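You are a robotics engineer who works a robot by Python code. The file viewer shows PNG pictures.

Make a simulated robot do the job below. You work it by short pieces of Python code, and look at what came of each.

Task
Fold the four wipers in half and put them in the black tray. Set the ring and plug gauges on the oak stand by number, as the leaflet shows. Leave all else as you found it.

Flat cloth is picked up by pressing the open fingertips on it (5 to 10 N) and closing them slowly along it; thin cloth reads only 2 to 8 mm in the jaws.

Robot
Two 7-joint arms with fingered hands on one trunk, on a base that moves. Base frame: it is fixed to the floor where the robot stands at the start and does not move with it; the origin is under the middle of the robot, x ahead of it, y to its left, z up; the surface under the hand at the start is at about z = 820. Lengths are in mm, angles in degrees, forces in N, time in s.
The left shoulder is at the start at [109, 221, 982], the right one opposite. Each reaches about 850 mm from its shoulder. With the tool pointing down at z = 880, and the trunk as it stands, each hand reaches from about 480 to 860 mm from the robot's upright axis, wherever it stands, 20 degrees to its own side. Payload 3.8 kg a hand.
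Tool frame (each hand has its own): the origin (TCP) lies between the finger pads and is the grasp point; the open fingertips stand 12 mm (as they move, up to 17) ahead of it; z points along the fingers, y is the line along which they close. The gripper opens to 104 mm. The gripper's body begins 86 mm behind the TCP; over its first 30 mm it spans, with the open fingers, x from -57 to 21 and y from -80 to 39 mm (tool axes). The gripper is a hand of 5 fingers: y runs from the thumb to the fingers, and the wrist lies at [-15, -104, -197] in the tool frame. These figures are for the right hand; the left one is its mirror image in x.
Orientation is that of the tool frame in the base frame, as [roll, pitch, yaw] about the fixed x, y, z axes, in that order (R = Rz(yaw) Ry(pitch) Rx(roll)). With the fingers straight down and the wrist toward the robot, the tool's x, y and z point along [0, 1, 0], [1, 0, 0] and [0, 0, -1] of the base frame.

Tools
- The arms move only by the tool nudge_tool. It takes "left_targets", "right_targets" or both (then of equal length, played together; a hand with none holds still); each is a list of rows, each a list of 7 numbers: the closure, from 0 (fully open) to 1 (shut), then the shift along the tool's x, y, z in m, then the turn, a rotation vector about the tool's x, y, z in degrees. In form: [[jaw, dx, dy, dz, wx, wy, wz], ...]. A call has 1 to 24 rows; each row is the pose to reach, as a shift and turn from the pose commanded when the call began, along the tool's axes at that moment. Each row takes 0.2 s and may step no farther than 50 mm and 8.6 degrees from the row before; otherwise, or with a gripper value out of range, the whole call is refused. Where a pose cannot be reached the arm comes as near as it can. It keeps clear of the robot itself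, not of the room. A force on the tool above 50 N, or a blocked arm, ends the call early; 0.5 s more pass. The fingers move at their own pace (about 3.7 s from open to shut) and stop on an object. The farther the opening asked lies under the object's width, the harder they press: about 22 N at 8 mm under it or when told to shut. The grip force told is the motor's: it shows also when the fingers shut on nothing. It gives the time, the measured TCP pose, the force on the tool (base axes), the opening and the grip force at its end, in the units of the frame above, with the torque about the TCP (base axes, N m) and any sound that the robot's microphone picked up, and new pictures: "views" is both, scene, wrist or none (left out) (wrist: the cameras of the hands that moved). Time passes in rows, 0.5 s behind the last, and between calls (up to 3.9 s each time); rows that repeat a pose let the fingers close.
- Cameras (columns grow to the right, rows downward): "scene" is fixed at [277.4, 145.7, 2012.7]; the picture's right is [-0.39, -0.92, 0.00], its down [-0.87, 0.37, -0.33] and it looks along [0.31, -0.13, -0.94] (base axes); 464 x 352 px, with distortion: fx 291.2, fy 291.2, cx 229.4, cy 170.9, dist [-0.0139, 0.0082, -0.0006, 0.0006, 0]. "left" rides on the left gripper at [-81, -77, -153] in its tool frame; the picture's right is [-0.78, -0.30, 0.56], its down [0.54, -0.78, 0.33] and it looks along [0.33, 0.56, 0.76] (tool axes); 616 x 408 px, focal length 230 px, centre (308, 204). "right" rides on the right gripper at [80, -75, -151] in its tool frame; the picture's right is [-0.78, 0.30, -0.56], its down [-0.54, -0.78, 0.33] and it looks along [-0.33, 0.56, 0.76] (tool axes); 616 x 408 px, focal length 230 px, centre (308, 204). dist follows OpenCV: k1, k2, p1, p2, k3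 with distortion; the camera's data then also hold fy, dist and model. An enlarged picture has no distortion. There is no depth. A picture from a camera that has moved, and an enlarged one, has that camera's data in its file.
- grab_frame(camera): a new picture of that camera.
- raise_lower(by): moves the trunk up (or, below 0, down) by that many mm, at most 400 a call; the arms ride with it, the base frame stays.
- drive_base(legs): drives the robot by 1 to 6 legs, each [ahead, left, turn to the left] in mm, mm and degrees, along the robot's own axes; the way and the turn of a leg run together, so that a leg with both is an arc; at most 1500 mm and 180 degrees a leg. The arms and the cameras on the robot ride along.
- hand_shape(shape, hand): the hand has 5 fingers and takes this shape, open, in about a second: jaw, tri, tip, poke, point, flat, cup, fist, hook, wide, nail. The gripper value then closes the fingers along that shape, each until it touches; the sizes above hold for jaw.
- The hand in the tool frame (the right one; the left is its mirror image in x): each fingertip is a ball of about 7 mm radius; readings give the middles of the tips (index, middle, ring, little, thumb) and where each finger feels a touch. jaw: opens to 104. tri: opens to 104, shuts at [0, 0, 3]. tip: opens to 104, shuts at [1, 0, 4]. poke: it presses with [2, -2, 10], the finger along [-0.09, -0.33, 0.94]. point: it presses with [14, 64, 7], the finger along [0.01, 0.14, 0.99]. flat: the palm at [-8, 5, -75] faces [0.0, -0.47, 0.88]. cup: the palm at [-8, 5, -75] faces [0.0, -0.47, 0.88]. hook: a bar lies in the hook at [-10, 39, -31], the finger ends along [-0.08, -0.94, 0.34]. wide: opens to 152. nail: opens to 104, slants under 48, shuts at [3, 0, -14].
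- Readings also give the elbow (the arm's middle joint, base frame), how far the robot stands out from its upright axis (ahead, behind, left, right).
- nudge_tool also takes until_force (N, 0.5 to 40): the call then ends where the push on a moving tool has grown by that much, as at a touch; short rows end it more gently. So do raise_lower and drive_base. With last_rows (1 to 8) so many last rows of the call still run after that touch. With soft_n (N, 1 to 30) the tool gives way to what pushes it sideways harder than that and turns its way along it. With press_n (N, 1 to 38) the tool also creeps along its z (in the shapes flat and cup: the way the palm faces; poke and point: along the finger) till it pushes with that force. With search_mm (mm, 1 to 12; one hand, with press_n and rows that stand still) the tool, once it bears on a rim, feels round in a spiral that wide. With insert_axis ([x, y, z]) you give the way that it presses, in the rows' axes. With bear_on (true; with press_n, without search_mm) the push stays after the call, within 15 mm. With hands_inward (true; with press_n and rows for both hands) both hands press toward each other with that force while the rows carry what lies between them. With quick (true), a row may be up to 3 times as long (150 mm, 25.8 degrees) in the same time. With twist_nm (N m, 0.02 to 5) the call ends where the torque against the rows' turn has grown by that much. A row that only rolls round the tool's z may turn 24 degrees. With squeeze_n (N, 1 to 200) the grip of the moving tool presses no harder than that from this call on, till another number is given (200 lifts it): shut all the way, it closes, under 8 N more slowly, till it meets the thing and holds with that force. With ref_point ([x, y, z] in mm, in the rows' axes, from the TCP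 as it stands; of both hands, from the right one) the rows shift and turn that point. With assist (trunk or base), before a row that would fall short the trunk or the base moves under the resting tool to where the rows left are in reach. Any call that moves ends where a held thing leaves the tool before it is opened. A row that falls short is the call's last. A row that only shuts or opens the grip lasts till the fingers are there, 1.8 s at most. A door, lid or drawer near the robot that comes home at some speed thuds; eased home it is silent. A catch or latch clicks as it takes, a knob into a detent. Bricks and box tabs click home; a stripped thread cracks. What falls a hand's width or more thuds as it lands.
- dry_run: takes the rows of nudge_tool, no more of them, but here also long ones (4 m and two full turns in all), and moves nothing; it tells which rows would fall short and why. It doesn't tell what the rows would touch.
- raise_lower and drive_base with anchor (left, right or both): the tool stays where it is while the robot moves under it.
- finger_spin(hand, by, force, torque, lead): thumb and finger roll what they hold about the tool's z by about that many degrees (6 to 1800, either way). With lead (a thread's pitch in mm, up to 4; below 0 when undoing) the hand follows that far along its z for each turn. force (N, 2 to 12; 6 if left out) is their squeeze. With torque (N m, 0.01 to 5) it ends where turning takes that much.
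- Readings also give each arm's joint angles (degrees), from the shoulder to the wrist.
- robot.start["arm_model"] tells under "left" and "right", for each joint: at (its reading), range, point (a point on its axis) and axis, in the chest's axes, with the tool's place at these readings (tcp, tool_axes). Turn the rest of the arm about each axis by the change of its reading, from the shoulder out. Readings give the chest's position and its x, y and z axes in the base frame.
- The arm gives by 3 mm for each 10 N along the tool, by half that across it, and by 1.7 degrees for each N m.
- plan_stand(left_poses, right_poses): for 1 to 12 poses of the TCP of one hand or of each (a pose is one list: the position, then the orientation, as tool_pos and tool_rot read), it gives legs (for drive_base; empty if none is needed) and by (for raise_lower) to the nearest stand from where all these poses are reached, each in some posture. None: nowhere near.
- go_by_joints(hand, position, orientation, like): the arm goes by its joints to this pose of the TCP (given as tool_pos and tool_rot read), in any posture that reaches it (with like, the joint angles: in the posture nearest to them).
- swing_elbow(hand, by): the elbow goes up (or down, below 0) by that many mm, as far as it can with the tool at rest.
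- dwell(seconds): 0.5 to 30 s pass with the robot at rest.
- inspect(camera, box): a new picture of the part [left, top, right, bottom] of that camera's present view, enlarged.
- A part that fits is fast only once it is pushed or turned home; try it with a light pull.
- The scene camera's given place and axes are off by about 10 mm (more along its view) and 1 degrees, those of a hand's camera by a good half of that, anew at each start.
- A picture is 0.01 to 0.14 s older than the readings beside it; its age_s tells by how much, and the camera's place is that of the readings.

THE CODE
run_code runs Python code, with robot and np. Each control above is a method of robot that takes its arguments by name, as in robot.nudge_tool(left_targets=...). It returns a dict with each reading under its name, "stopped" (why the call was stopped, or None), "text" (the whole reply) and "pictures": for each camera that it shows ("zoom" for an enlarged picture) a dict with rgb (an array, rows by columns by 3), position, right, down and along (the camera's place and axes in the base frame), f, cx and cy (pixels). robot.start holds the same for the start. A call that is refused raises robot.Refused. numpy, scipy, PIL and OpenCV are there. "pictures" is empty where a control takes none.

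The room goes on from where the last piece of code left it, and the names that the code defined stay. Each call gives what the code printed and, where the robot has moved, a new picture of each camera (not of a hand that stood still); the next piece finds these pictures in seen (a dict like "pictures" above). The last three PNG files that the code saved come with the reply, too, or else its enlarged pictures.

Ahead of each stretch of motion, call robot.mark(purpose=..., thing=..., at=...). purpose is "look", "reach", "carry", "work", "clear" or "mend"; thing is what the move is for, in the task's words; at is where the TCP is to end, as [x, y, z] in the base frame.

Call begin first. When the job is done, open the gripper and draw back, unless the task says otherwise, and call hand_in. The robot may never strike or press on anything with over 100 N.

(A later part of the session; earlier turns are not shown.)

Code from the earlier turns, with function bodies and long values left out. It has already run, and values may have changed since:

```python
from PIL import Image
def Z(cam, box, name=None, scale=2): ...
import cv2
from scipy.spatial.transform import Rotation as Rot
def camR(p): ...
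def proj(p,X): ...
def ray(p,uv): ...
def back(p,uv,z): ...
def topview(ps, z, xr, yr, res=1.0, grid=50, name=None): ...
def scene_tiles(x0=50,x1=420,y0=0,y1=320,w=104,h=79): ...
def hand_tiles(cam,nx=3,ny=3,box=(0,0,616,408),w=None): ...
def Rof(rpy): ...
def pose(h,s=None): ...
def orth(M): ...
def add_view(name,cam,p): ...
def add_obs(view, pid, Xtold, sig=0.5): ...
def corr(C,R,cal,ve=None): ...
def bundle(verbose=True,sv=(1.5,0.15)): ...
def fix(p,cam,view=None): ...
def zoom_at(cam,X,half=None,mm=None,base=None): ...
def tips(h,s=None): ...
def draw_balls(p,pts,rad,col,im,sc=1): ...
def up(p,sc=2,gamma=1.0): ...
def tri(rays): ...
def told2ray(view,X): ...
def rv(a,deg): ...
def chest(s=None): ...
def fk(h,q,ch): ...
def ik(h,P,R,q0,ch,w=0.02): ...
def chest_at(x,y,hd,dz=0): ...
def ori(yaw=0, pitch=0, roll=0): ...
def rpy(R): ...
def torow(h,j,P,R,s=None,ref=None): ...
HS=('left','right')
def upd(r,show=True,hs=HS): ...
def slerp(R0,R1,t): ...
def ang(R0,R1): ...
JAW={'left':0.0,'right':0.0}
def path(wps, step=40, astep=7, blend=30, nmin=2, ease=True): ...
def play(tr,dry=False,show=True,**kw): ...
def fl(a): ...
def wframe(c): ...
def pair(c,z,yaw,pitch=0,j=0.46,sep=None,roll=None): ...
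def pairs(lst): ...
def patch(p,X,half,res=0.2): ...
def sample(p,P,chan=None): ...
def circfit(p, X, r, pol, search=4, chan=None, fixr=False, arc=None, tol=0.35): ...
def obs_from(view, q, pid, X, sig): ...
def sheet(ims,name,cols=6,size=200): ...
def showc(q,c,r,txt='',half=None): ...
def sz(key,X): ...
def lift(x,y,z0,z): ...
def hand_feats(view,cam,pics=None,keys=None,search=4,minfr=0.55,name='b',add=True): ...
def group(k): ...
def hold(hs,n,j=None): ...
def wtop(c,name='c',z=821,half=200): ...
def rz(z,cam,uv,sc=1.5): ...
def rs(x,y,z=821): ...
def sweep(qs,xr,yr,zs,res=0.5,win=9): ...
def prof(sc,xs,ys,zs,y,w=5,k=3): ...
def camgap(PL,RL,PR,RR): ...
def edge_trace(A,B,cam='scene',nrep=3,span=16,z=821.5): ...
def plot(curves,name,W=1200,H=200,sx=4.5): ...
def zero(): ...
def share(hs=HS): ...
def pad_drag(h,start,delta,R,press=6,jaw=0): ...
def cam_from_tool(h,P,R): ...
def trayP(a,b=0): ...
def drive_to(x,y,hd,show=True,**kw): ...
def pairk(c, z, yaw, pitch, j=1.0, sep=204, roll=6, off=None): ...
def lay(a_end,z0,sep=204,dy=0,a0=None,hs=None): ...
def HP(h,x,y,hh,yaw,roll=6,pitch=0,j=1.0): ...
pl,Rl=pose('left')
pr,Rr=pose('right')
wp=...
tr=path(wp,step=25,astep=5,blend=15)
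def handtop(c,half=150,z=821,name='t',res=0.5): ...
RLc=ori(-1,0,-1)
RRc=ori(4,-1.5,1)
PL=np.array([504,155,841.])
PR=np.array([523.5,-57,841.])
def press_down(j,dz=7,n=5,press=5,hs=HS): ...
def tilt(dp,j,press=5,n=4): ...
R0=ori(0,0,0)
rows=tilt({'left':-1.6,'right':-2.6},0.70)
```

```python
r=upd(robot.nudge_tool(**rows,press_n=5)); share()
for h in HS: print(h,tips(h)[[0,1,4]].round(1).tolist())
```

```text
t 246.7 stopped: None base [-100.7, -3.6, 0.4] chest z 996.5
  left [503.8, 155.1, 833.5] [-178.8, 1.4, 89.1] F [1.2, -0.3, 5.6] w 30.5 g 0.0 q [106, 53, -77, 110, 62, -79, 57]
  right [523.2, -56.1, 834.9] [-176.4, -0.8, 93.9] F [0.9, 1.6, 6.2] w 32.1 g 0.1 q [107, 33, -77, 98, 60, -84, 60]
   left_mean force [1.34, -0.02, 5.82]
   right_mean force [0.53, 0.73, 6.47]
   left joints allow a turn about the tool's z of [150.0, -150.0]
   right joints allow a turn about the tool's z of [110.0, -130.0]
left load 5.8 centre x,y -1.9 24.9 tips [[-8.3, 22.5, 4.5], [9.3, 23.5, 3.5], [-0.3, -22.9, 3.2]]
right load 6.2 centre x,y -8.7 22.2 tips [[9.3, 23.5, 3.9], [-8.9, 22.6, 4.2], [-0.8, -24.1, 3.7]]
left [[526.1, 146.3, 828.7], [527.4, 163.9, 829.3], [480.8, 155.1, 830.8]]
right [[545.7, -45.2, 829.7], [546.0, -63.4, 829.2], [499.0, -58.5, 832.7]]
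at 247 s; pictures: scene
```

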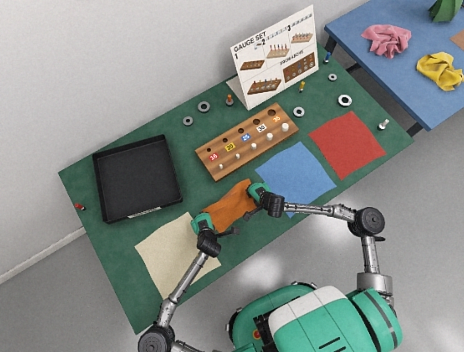

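```python
rows=tilt({'left':3.0,'right':5.0},0.70)
r=upd(robot.nudge_tool(**rows,press_n=5)); share()
for h in HS: print(h,tips(h)[[0,1,4]].round(1).tolist())
```

```text
t 247.7 stopped: None base [-100.7, -3.6, 0.4] chest z 996.5
  left [503.0, 155.6, 832.5] [178.7, 1.2, 89.1] F [0.7, -0.5, 3.7] w 32.4 g 0.1 q [106, 54, -77, 113, 59, -78, 59]
  right [522.9, -56.1, 833.6] [179.0, -1.0, 94.0] F [0.2, 1.0, 4.6] w 31.6 g 0.0 q [106, 35, -78, 102, 55, -82, 63]
   left_mean force [0.71, -0.31, 4.22]
   right_mean force [0.26, 0.87, 3.27]
   left joints allow a turn about the tool's z of [190.0, -140.0]
   right joints allow a turn about the tool's z of [120.0, -140.0]
left load 3.9 centre x,y 20.1 -19.0 tips [[-8.9, 22.3, 2.5], [9.3, 23.5, 3.5], [-0.3, -22.9, 3.2]]
right load 4.6 centre x,y -11.5 15.3 tips [[9.3, 23.5, 3.9], [-8.7, 22.1, 4.7], [-0.8, -24.1, 3.7]]
left [[525.2, 146.3, 830.7], [526.7, 164.5, 829.3], [480.2, 155.6, 828.8]]
right [[545.8, -45.1, 830.3], [545.6, -63.2, 829.1], [499.0, -58.5, 829.5]]
at 248 s; pictures: scene, right
```

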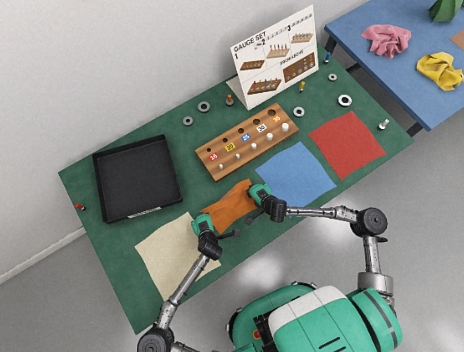

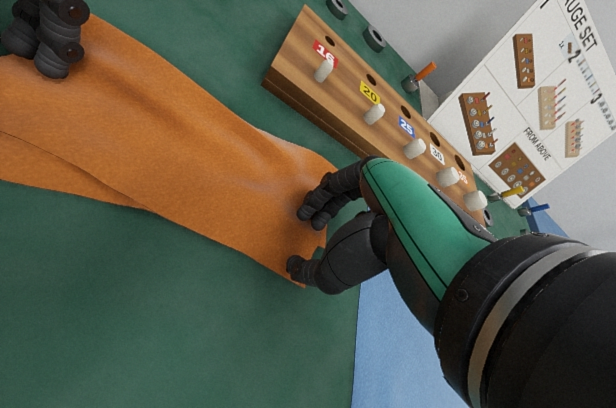

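```python
robot.mark(purpose='mend',thing='orange wiper',at=[523,-56,833])
rows={'left_targets':[[0.70,0,0,0,0.6,0,0],[0.70,0,0,0,0.6,0,0],[1.0,0,0,0,0.6,0,0]]+[[1.0,0,0,0,0.6,0,0]]*3,
      'right_targets':[[0.70,0,0,0,-0.5,0,0],[0.70,0,0,0,-0.5,0,0],[1.0,0,0,0,-0.5,0,0]]+[[1.0,0,0,0,-0.5,0,0]]*3}
r=upd(robot.nudge_tool(**rows,press_n=5)); share()
JAW['left']=JAW['right']=1.0
def pinchpics(name='p',mm=60):
    ims=[]
    for h in HS:
        p,R=pose(h); z=zoom_at(h,p+[0,0,-5],mm=mm); ims.append(np.array(Image.fromarray(z['rgb']).resize((616,408))))
    Image.fromarray(np.hstack(ims)).save(name+'.png')
pinchpics()
```

```text
t 251.3 stopped: None base [-100.7, -3.6, 0.4] chest z 996.5
  left [503.6, 154.7, 833.2] [179.0, 1.1, 89.1] F [1.7, -1.8, 4.8] w 0.0 g 22.3 q [106, 54, -77, 112, 59, -78, 58]
  right [522.7, -56.2, 832.7] [178.8, -1.0, 94.1] F [0.0, 1.5, 4.3] w 1.9 g 22.1 q [106, 35, -78, 102, 55, -82, 63]
   left_mean force [1.57, -0.43, 5.07]
   right_mean force [0.46, 0.84, 4.84]
   left joints allow a turn about the tool's z of [190.0, -150.0]
   right joints allow a turn about the tool's z of [120.0, -140.0]
left load 4.9 centre x,y 6.9 3.3 tips [[-11.3, 6.3, 3.9], [7.5, 4.7, 4.3], [-0.4, -3.9, 3.0]]
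right load 4.3 centre x,y -13.2 9.9 tips [[6.9, 6.9, 1.3], [-8.2, 3.9, 2.7], [1.0, -6.5, 1.7]]
at 251 s; pictures: scene, right, left, p.png
```

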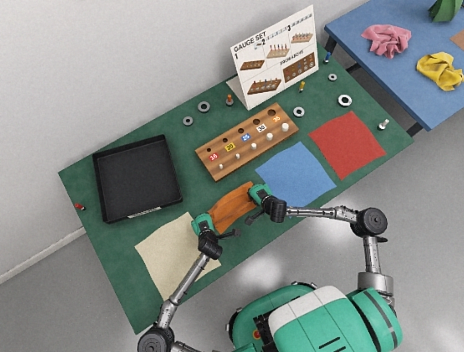

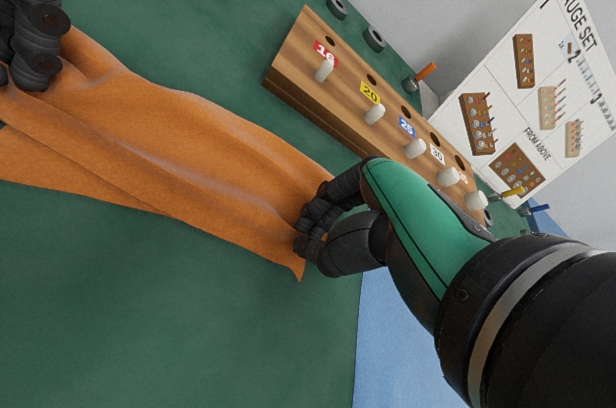

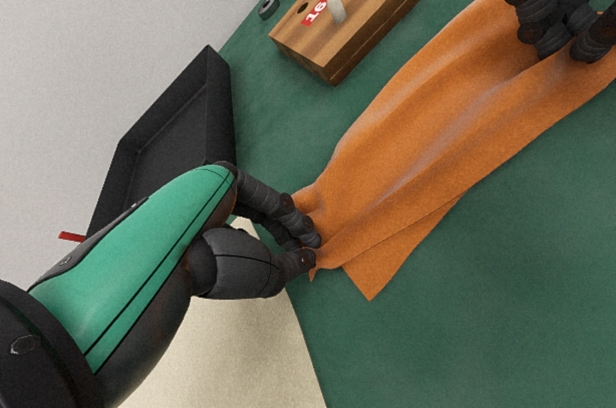

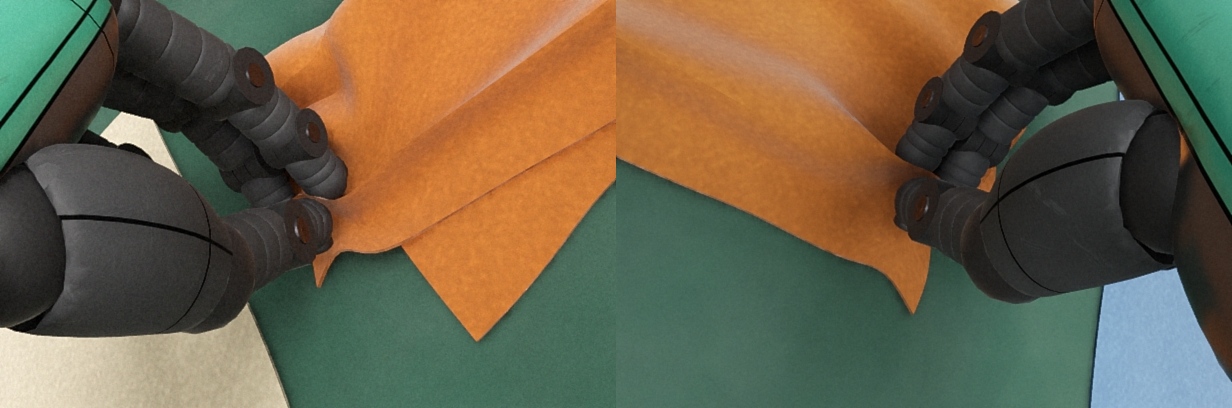

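```python
robot.mark(purpose='mend',thing='orange wiper',at=[655,-45,1075])
def pr2(c,z,yaw,pitch=0,j=1.0,sep=212,roll=1,inw=3.0):
    v=rv([0,0,1],yaw)@[0,1,0]; C=np.array([c[0],c[1],z],float)
    return {'left':(j,C+v*sep/2,ori(yaw-inw,pitch,-roll)),'right':(j,C-v*sep/2,ori(yaw+inw,pitch,roll))}
tr=path(pairs([pr2((520,50),870,5.5,1),pr2((590,56),980,9,0,sep=214),pr2((635,62),1078,10,0,sep=214)]),step=32,astep=5,blend=30)
print(len(tr['left']),[round(camgap(a[1],a[2],b[1],b[2])) for a,b in zip(tr['left'],tr['right'])])
play(tr,dry=True)
```

```text
11 [21, 21, 21, 22, 22, 23, 23, 23, 23, 23, 23]
['right hand would fall short: row 10, 11 (row 10: the arm is stretched; short by 5.0 mm and 0.0 degrees; no clear posture reaches the last pose from here; it does with the base 100.0 mm ahead and 0.0 to the left; it does with the tool turned by [3.0, -15.0, 0.0] degrees about the base axes; with assist the robot looks for a place from which the rows are in reach)']
at 251 s; pictures: scene
```

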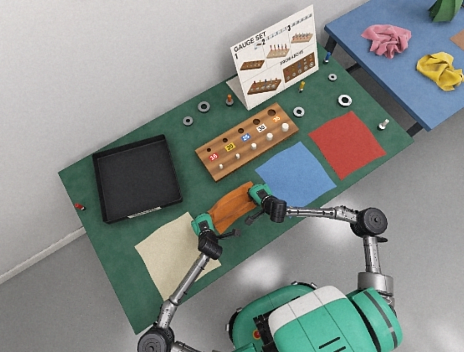

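```python
tr=path(pairs([pr2((520,50),870,5.5,2),pr2((590,56),980,9,10,sep=214),pr2((635,62),1078,10,17,sep=214)]),step=32,astep=5,blend=30)
play(tr,dry=True)
r=play(tr)
b_=robot.grab_frame(camera='scene')['pictures']['scene']; z=zoom_at('scene',[600,50,930],mm=230,base=b_); Image.fromarray(z['rgb']).resize((928,704),Image.LANCZOS).save('s.png')
```

```text
['every row is in reach']
t 254.0 stopped: None base [-100.8, -3.6, 0.4] chest z 996.7
  left [618.1, 166.1, 1074.9] [163.6, 0.8, 96.4] F [0.9, -2.2, -0.3] w 0.0 g 21.8 q [127, 33, -70, 77, 57, -84, 45]
  right [653.5, -43.8, 1075.0] [163.1, -0.7, 103.3] F [0.1, 2.8, -0.2] w 1.6 g 22.5 q [125, 16, -67, 58, 62, -73, 29]
   left joints allow a turn about the tool's z of [80.0, -80.0]
   right joints allow a turn about the tool's z of [60.0, -50.0]
at 255 s; pictures: scene, right, left, s.png
```

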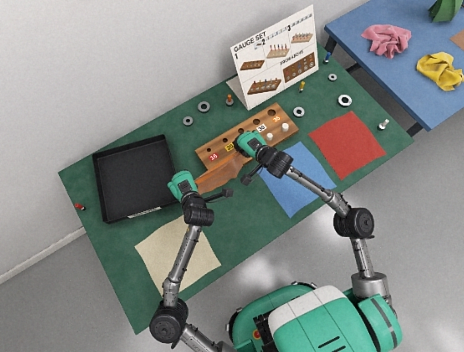

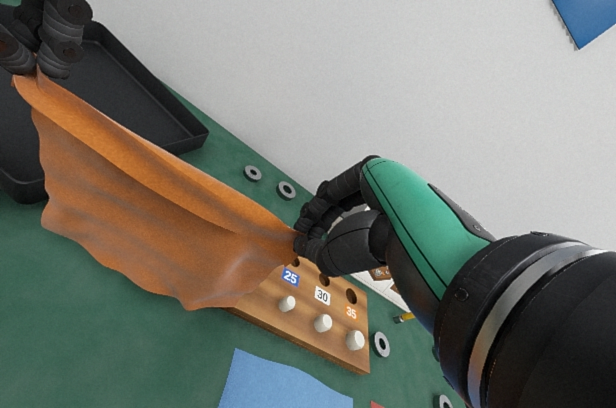

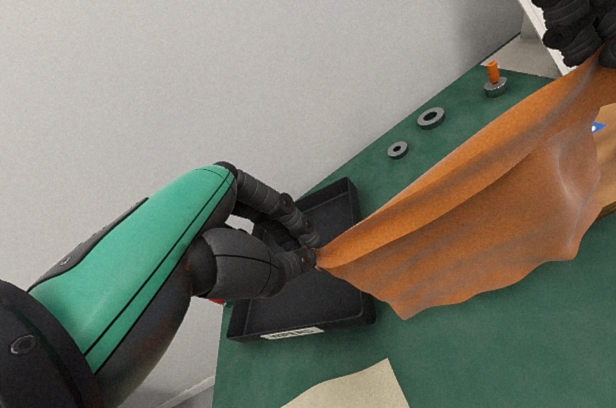

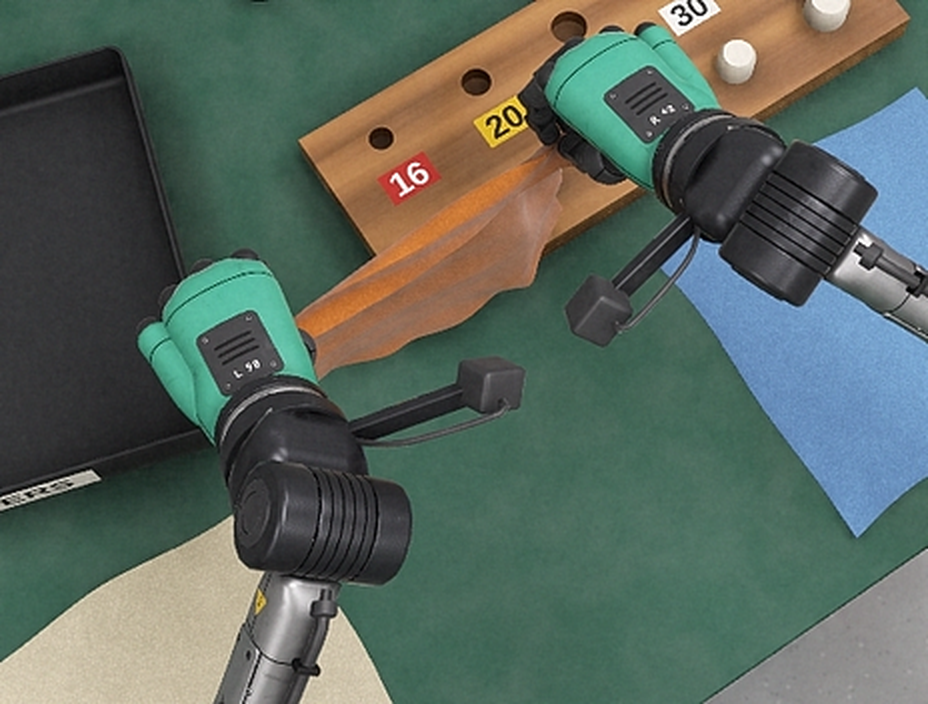

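```python
pl=fix(robot.grab_frame(camera='left')['pictures']['left'],'left'); pr=fix(robot.grab_frame(camera='right')['pictures']['right'],'right')
zl=Z('left',[330,120,616,330],'zl',1.6); zr=Z('right',[10,130,310,330],'zr',1.6)
print(zl['rgb'].shape,zr['rgb'].shape)
```

```text
(408, 616, 3) (408, 616, 3)
at 257 s; pictures: zl.png, zr.png
```

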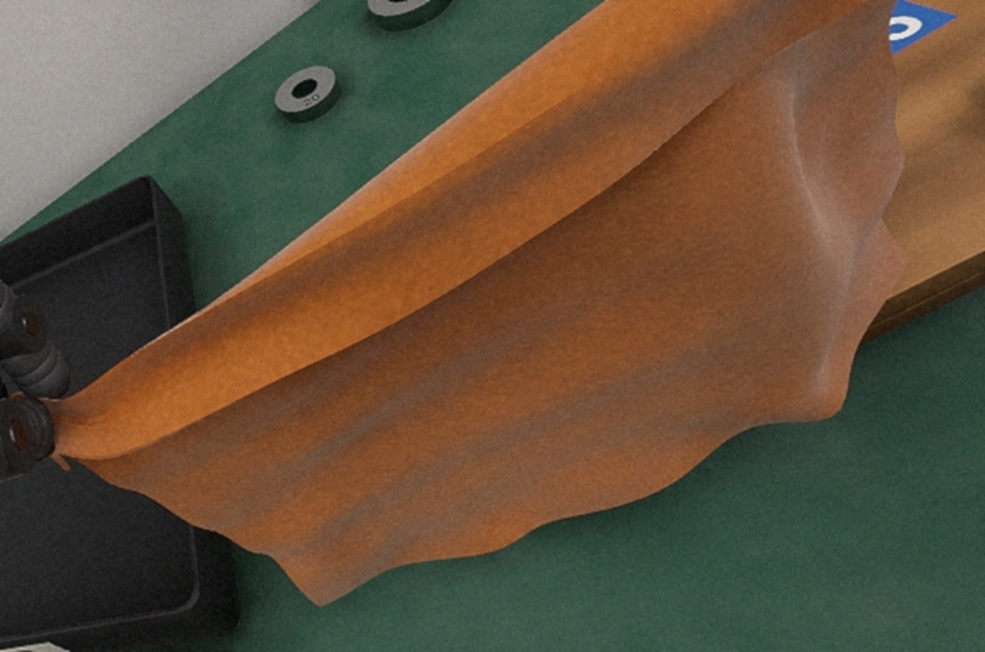

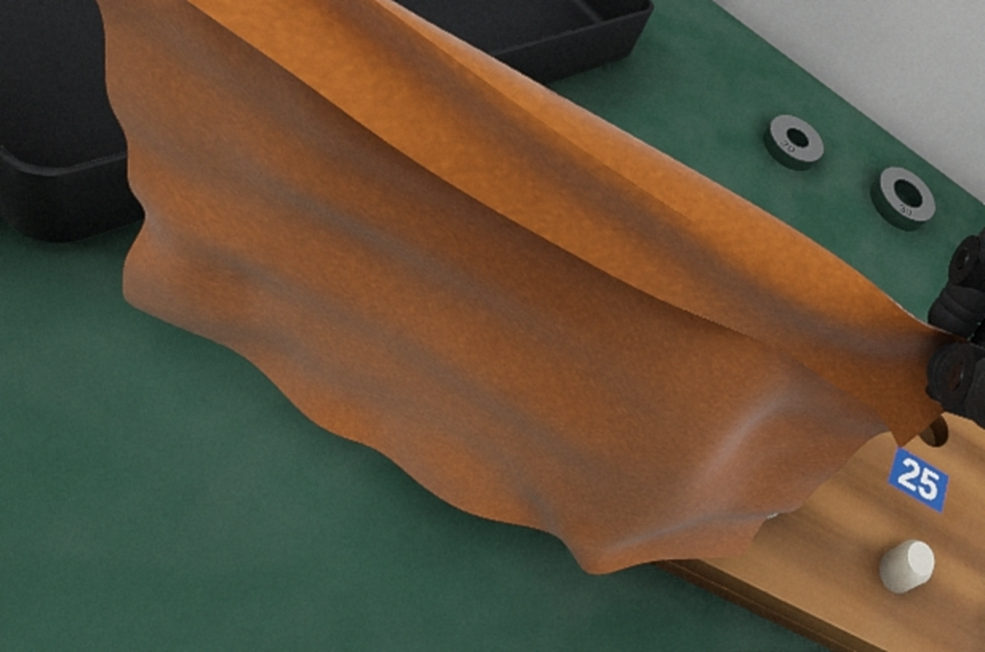

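```python
a=fix(zl,'left'); b=fix(zr,'right')
def tr2(ua,ub,s=1.6):
    return tri([(a['position'],ray(a,np.array(ua)/s)),(b['position'],ray(b,np.array(ub)/s))])
for ua,ub in [((320,604),(125,302)),((838,412),(592,573)),((903,272),(745,555)),((270,555),(145,212)),((500,548),(320,424)),((660,490),(470,514))]:
    X,e=tr2(ua,ub); print(X.round(),np.round(e,1))
```

```text
[616. 159. 890.] [0.6 0.6]
[633. -12. 890.] [1.5 1.5]
[681. -61. 870.] [3.9 3.9]
[621. 158. 939.] [1.1 1.1]
[621.  92. 889.] [1.4 1.4]
[634.  37. 864.] [1.6 1.6]
at 257 s; pictures: none, as the robot has not moved
```

```python
ims=[]
for cam,box in [('left',[350,255,460,328]),('left',[510,200,616,270]),('right',[15,150,145,236]),('right',[160,240,280,320])]:
    ims.append(Z(cam,box)['rgb'])
Image.fromarray(np.vstack([np.hstack(ims[:2]),np.hstack(ims[2:])])).save('z.png')
z=zoom_at('scene',[640,50,920],mm=110,base=b_); Image.fromarray(z['rgb']).resize((928,704),Image.LANCZOS).save('s.png')
```

```text
at 257 s; pictures: z.png, s.png
```

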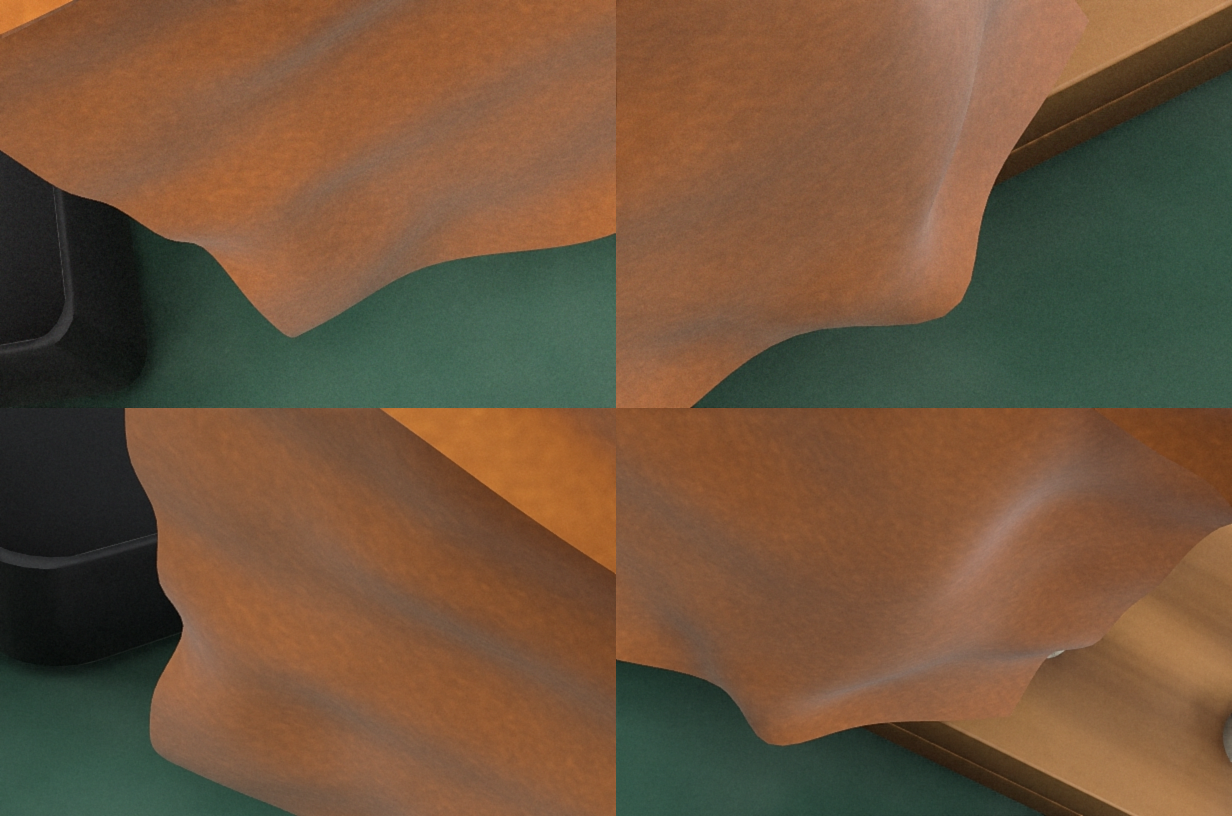

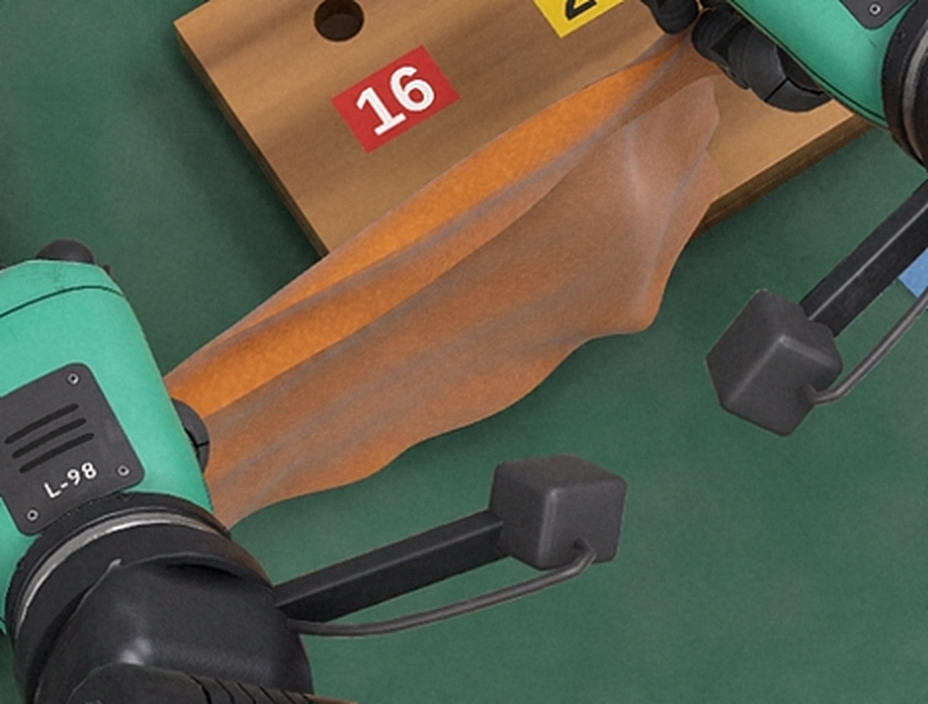

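```python
robot.mark(purpose='mend',thing='orange wiper',at=[392,-88,838])
def cy(x): return (x,62-np.tan(np.radians(10))*(635-x))
wp=[pr2(cy(615),1052,10,14,sep=212),pr2(cy(578),1034,10,11,sep=212),pr2(cy(470),935,10,0,sep=212),pr2(cy(385),868,10,-10,sep=212),pr2(cy(372),837,10,-12,sep=212)]
tr=path(pairs(wp),step=24,astep=5,blend=18)
print(len(tr['left'])); play(tr,dry=True)
for h in HS: print(tr[h][-1][1])
```

```text
18
['every row is in reach']
[353.6 120.  837. ]
[390.4 -88.8 837. ]
at 257 s; pictures: scene
```

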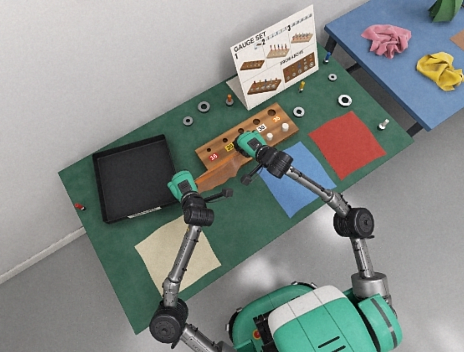

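```python
r=play(tr)
b_=robot.grab_frame(camera='scene')['pictures']['scene']; _=wtop((490,40),'c',half=220)
```

```text
t 261.3 stopped: None base [-100.7, -3.6, 0.4] chest z 996.0
  left [354.7, 120.2, 835.6] [-168.4, 0.9, 97.4] F [0.3, -0.5, 1.5] w 0.0 g 21.9 q [107, 54, -73, 133, 73, -98, 82]
  right [390.9, -86.4, 836.9] [-168.2, -1.4, 102.4] F [-0.4, 0.6, 1.4] w 0.5 g 21.7 q [105, 47, -72, 123, 73, -90, 61]
   left joints allow a turn about the tool's z of [230.0, -130.0]
   right joints allow a turn about the tool's z of [140.0, -200.0]
at 261 s; pictures: scene, right, left, c.png
```

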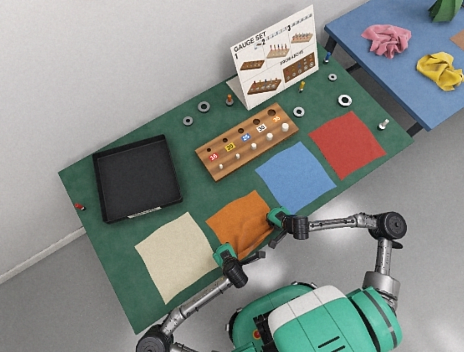

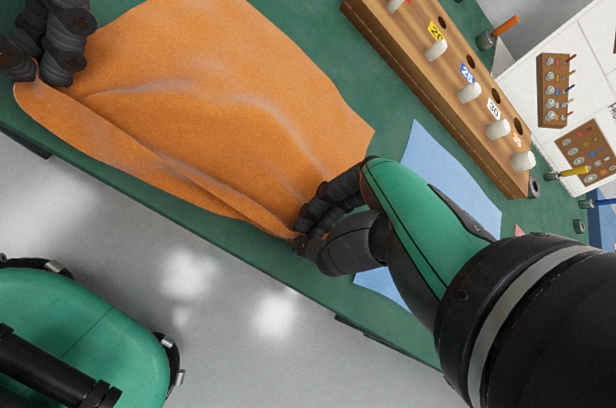

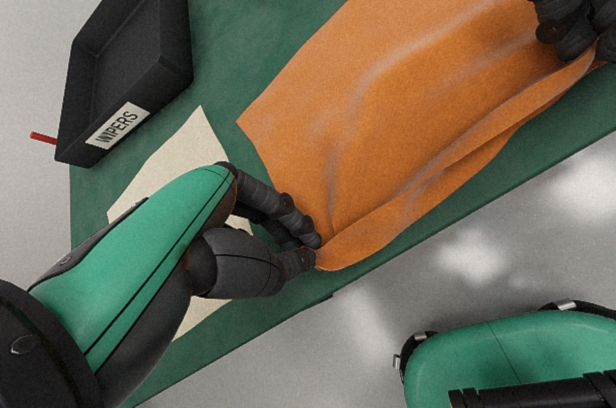

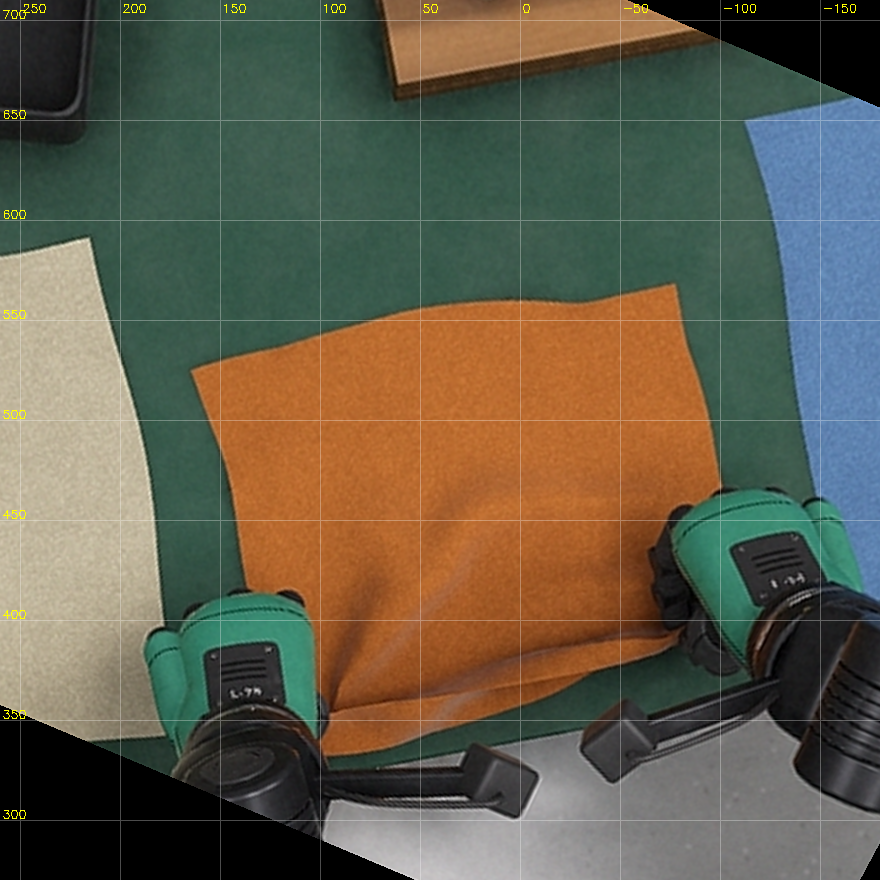

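```python
ims=[zoom_at('left',[524,164,822],mm=45)['rgb'],zoom_at('right',[568,-78,822],mm=45)['rgb'],zoom_at('left',[360,60,828],mm=60)['rgb'],zoom_at('right',[375,-30,828],mm=60)['rgb'],zoom_at('right',[360,110,828],mm=60)['rgb'],zoom_at('left',[390,-80,828],mm=60)['rgb']]
ims=[np.array(Image.fromarray(i).resize((616,408))) for i in ims]
Image.fromarray(np.vstack([np.hstack(ims[:2]),np.hstack(ims[2:4]),np.hstack(ims[4:])])).save('z.png')
```

```text
at 261 s; pictures: z.png
```

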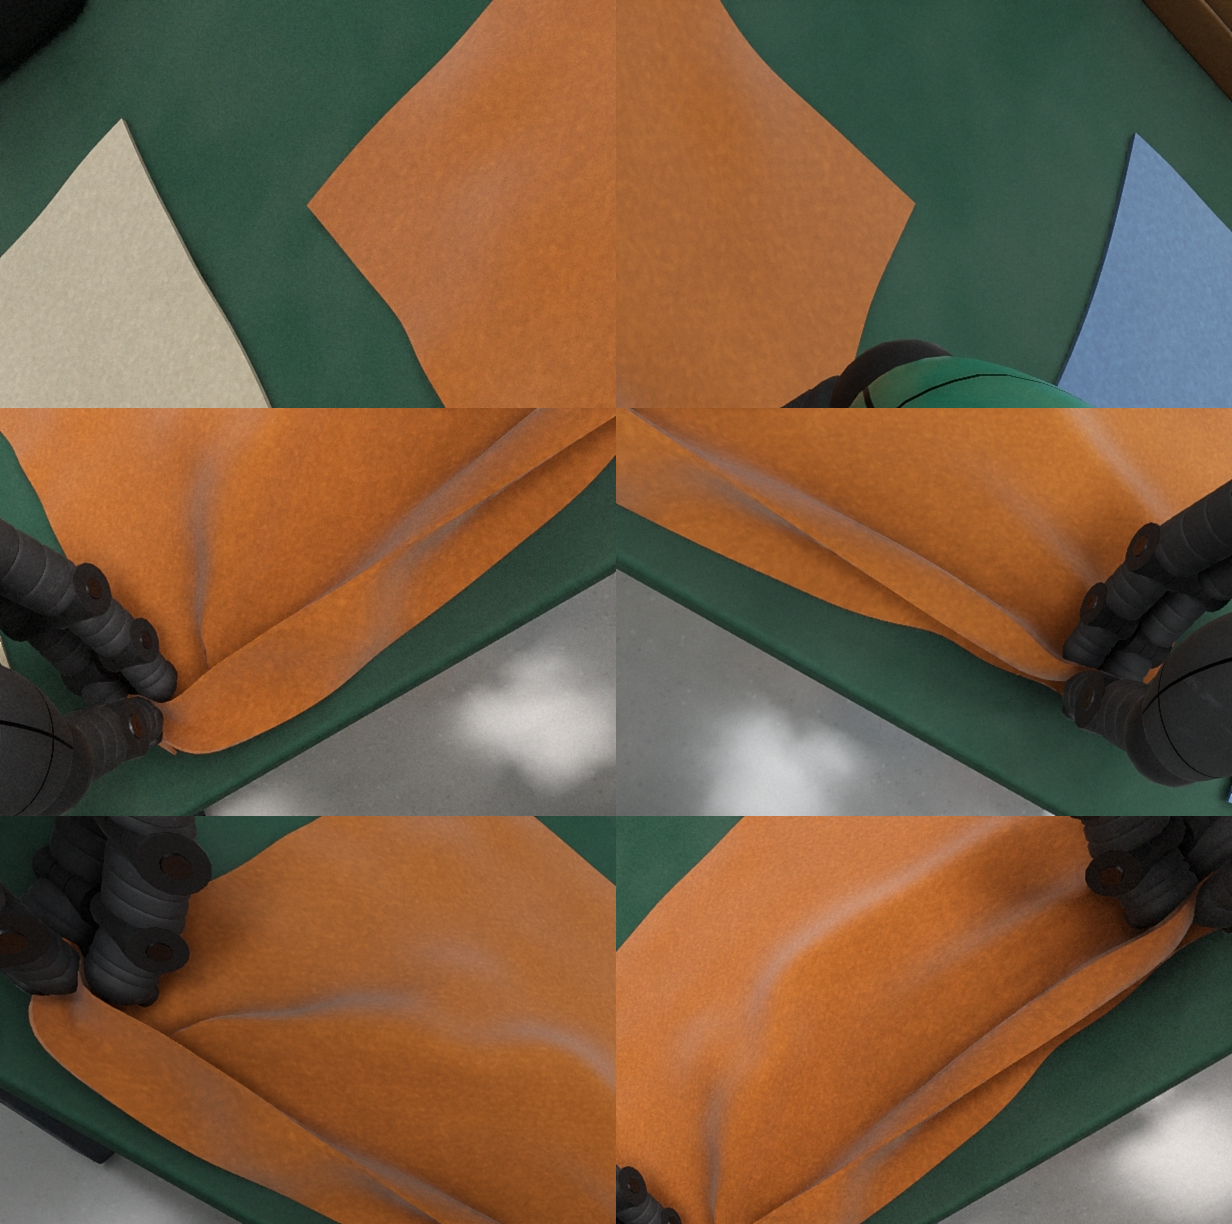

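```python
qs=[fix(zoom_at(h,[455,35,828],mm=135),h) for h in HS]
zs=np.arange(816,875,1.0)
xs,ys,H_,Q_,sc=sweep(qs,(320,590),(-100,170),zs,res=0.7,win=9)
Image.fromarray(np.vstack([prof(sc,xs,ys,zs,y,k=3) for y in (100,60,20,-20,-55)])).save('z.png')
hm=cv2.applyColorMap(np.clip((H_-816)/45*255,0,255).astype(np.uint8),cv2.COLORMAP_TURBO)[...,::-1]*(Q_>0.3)[...,None]
Image.fromarray(hm.astype(np.uint8)).resize((772,772)).save('hm.png')
```

```text
at 261 s; pictures: z.png, hm.png
```

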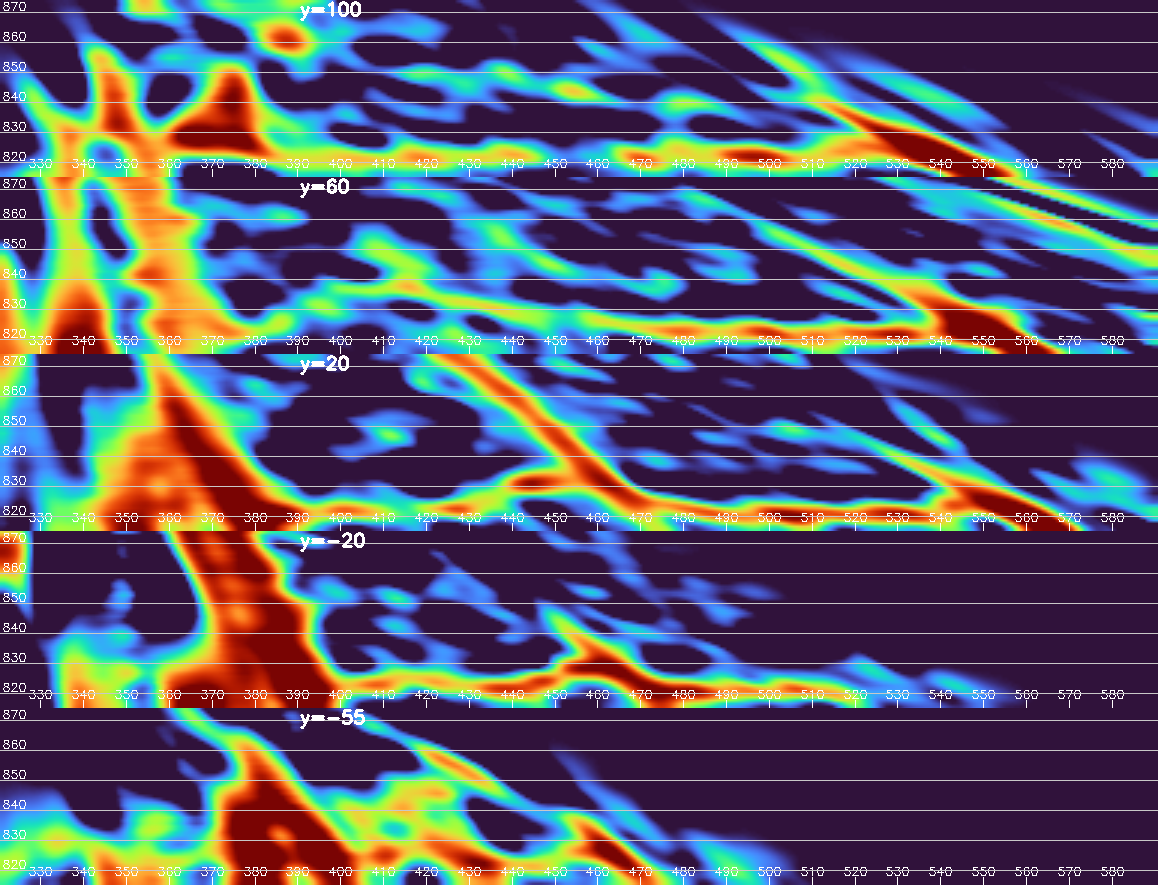

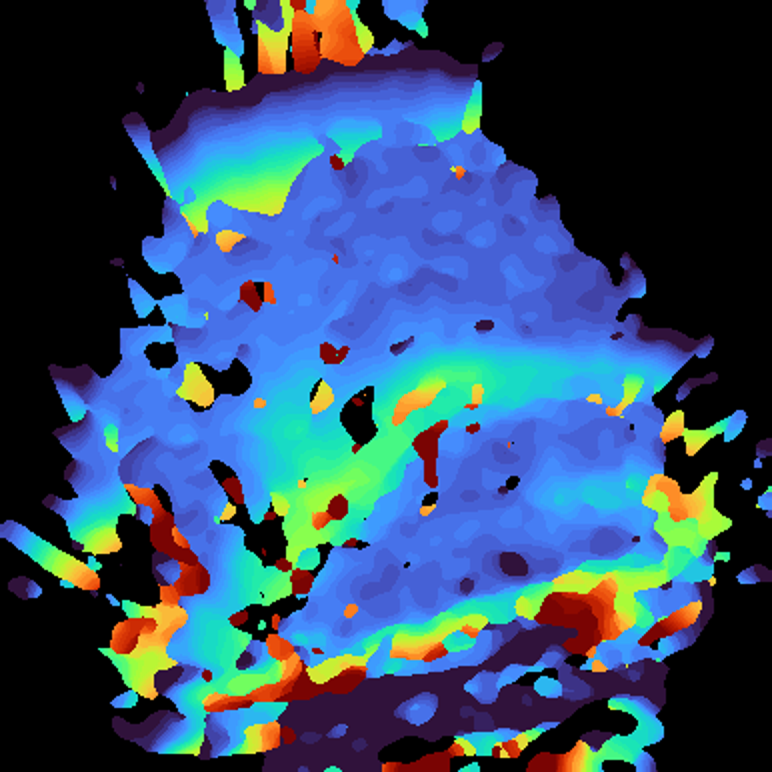

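```python
robot.mark(purpose='reach',thing='orange wiper',at=[441,-85,862])
r=play({h:[(0.70,)+pose(h)] for h in HS},show=False)
pl,Rl=pose('left'); pr,Rr=pose('right')
T=pr2((423,18),862,10.3,0,j=0.70,sep=208,inw=3.3)
wp={'left':[(0.70,pl+[0,0,30],Rl),T['left']],'right':[(0.70,pr+[0,0,30],Rr),T['right']]}
tr=path(wp,step=22,astep=5,blend=14)
r=play(tr)
handtop((450,20),half=170)
b_=robot.grab_frame(camera='scene')['pictures']['scene']; _=wtop((470,30),'c',half=200)
```

```text
t 264.5 stopped: None base [-100.7, -3.6, 0.4] chest z 996.0
  left [405.4, 120.9, 860.8] [-179.8, 1.1, 97.1] F [0.2, -0.1, -0.1] w 31.6 g 0.1 q [110, 53, -74, 130, 63, -96, 80]
  right [442.2, -85.0, 862.1] [-179.9, -0.8, 103.6] F [0.3, 0.6, 0.4] w 33.2 g 0.0 q [106, 48, -71, 121, 64, -84, 58]
   left joints allow a turn about the tool's z of [230.0, -120.0]
   right joints allow a turn about the tool's z of [150.0, -200.0]
at 264 s; pictures: scene, right, left, _t.png, t.png, c.png
```

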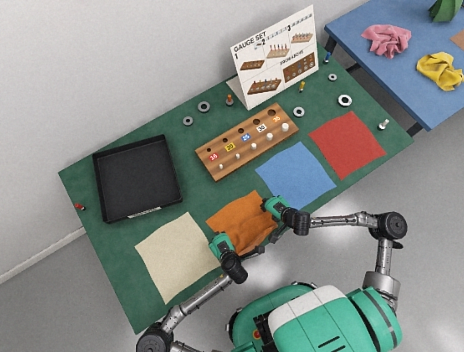

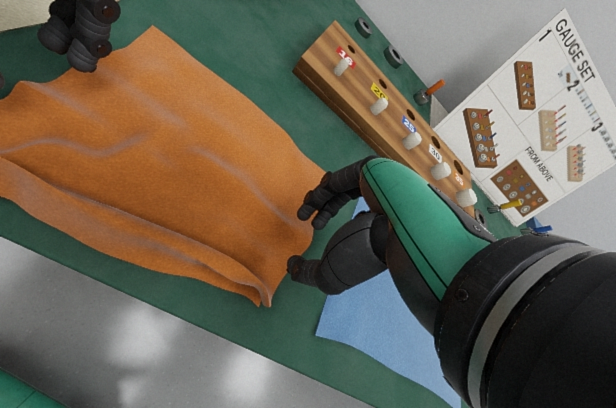

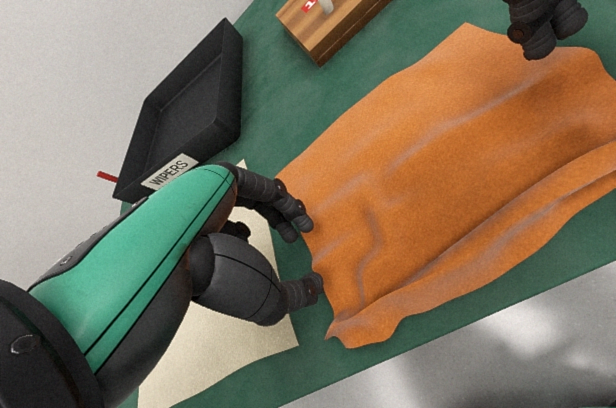

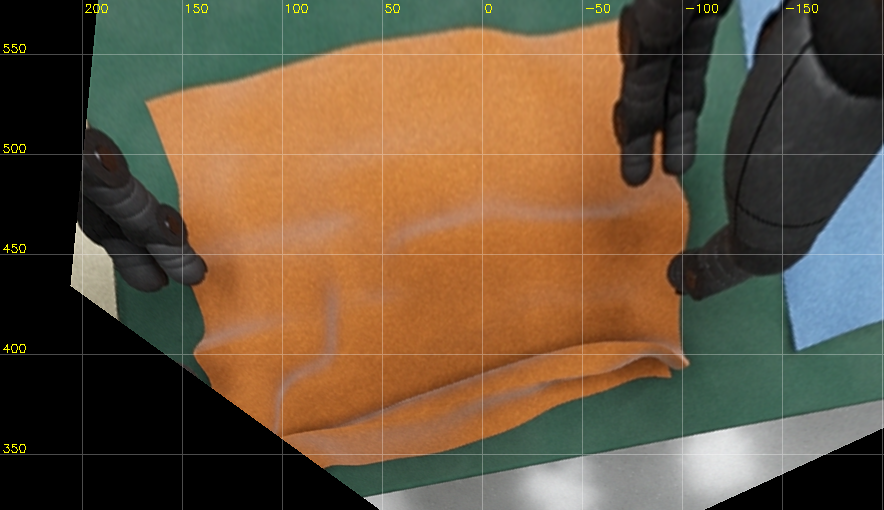

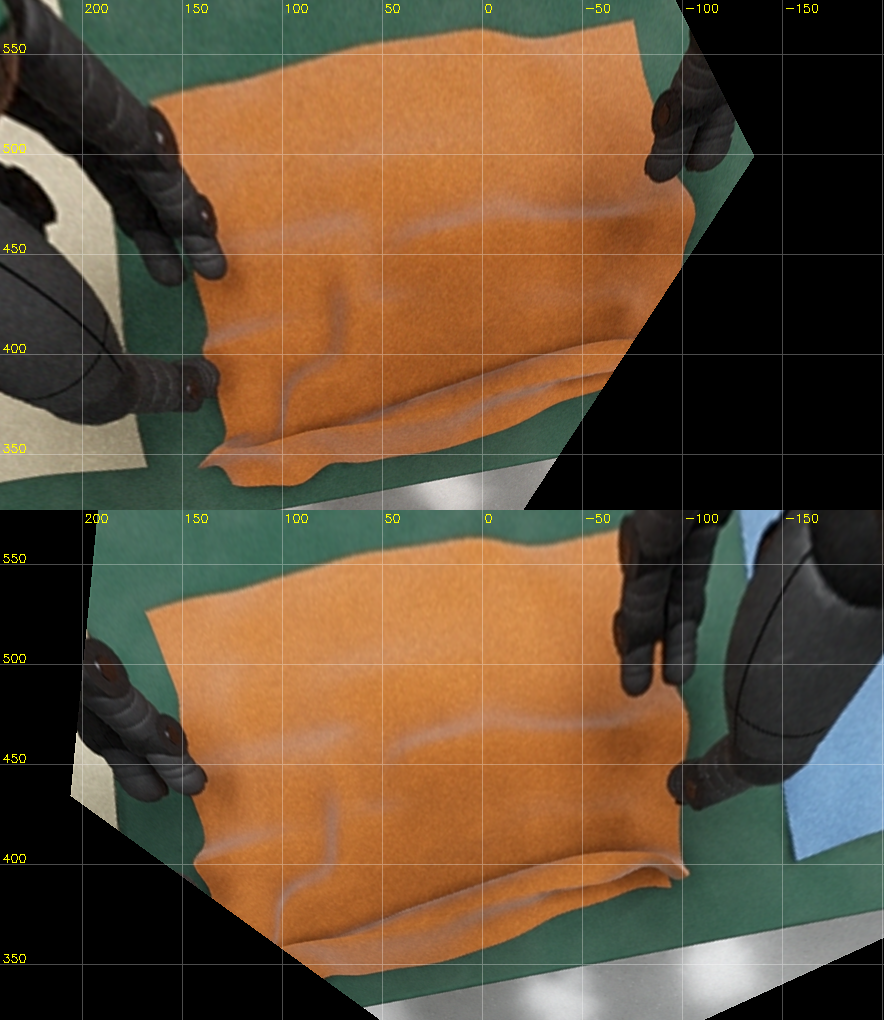

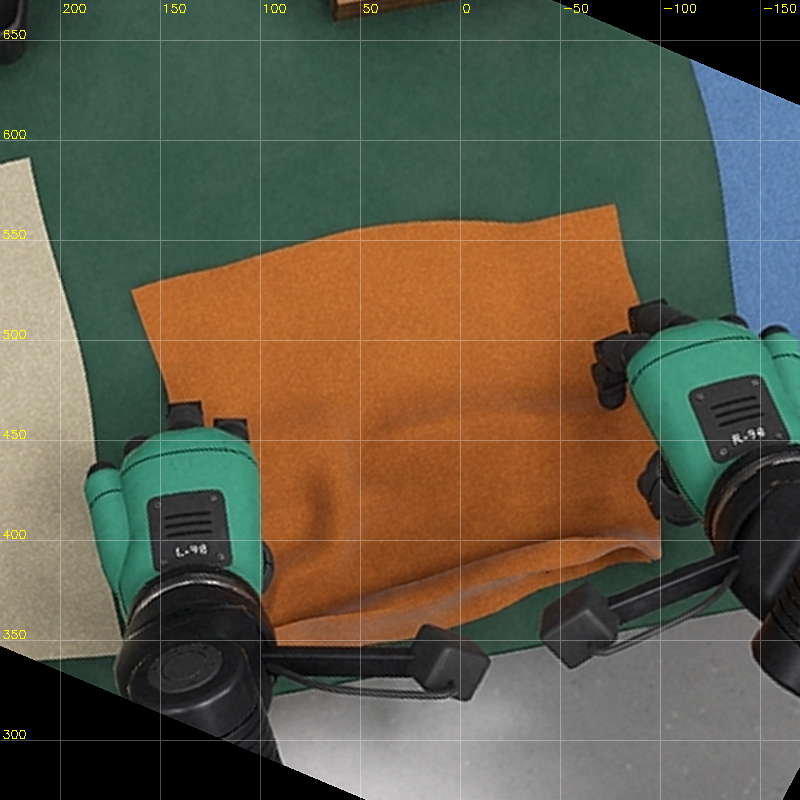

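```python
ims=[zoom_at('left',[350,120,828],mm=35)['rgb'],zoom_at('right',[392,-85,828],mm=35)['rgb'],zoom_at('left',[360,60,828],mm=40)['rgb'],zoom_at('right',[380,-30,828],mm=40)['rgb'],zoom_at('right',[360,70,828],mm=50)['rgb'],zoom_at('left',[385,-40,828],mm=50)['rgb']]
ims=[np.array(Image.fromarray(i).resize((616,408))) for i in ims]
Image.fromarray(np.vstack([np.hstack(ims[:2]),np.hstack(ims[2:4]),np.hstack(ims[4:])])).save('z.png')
```

```text
at 264 s; pictures: z.png
```

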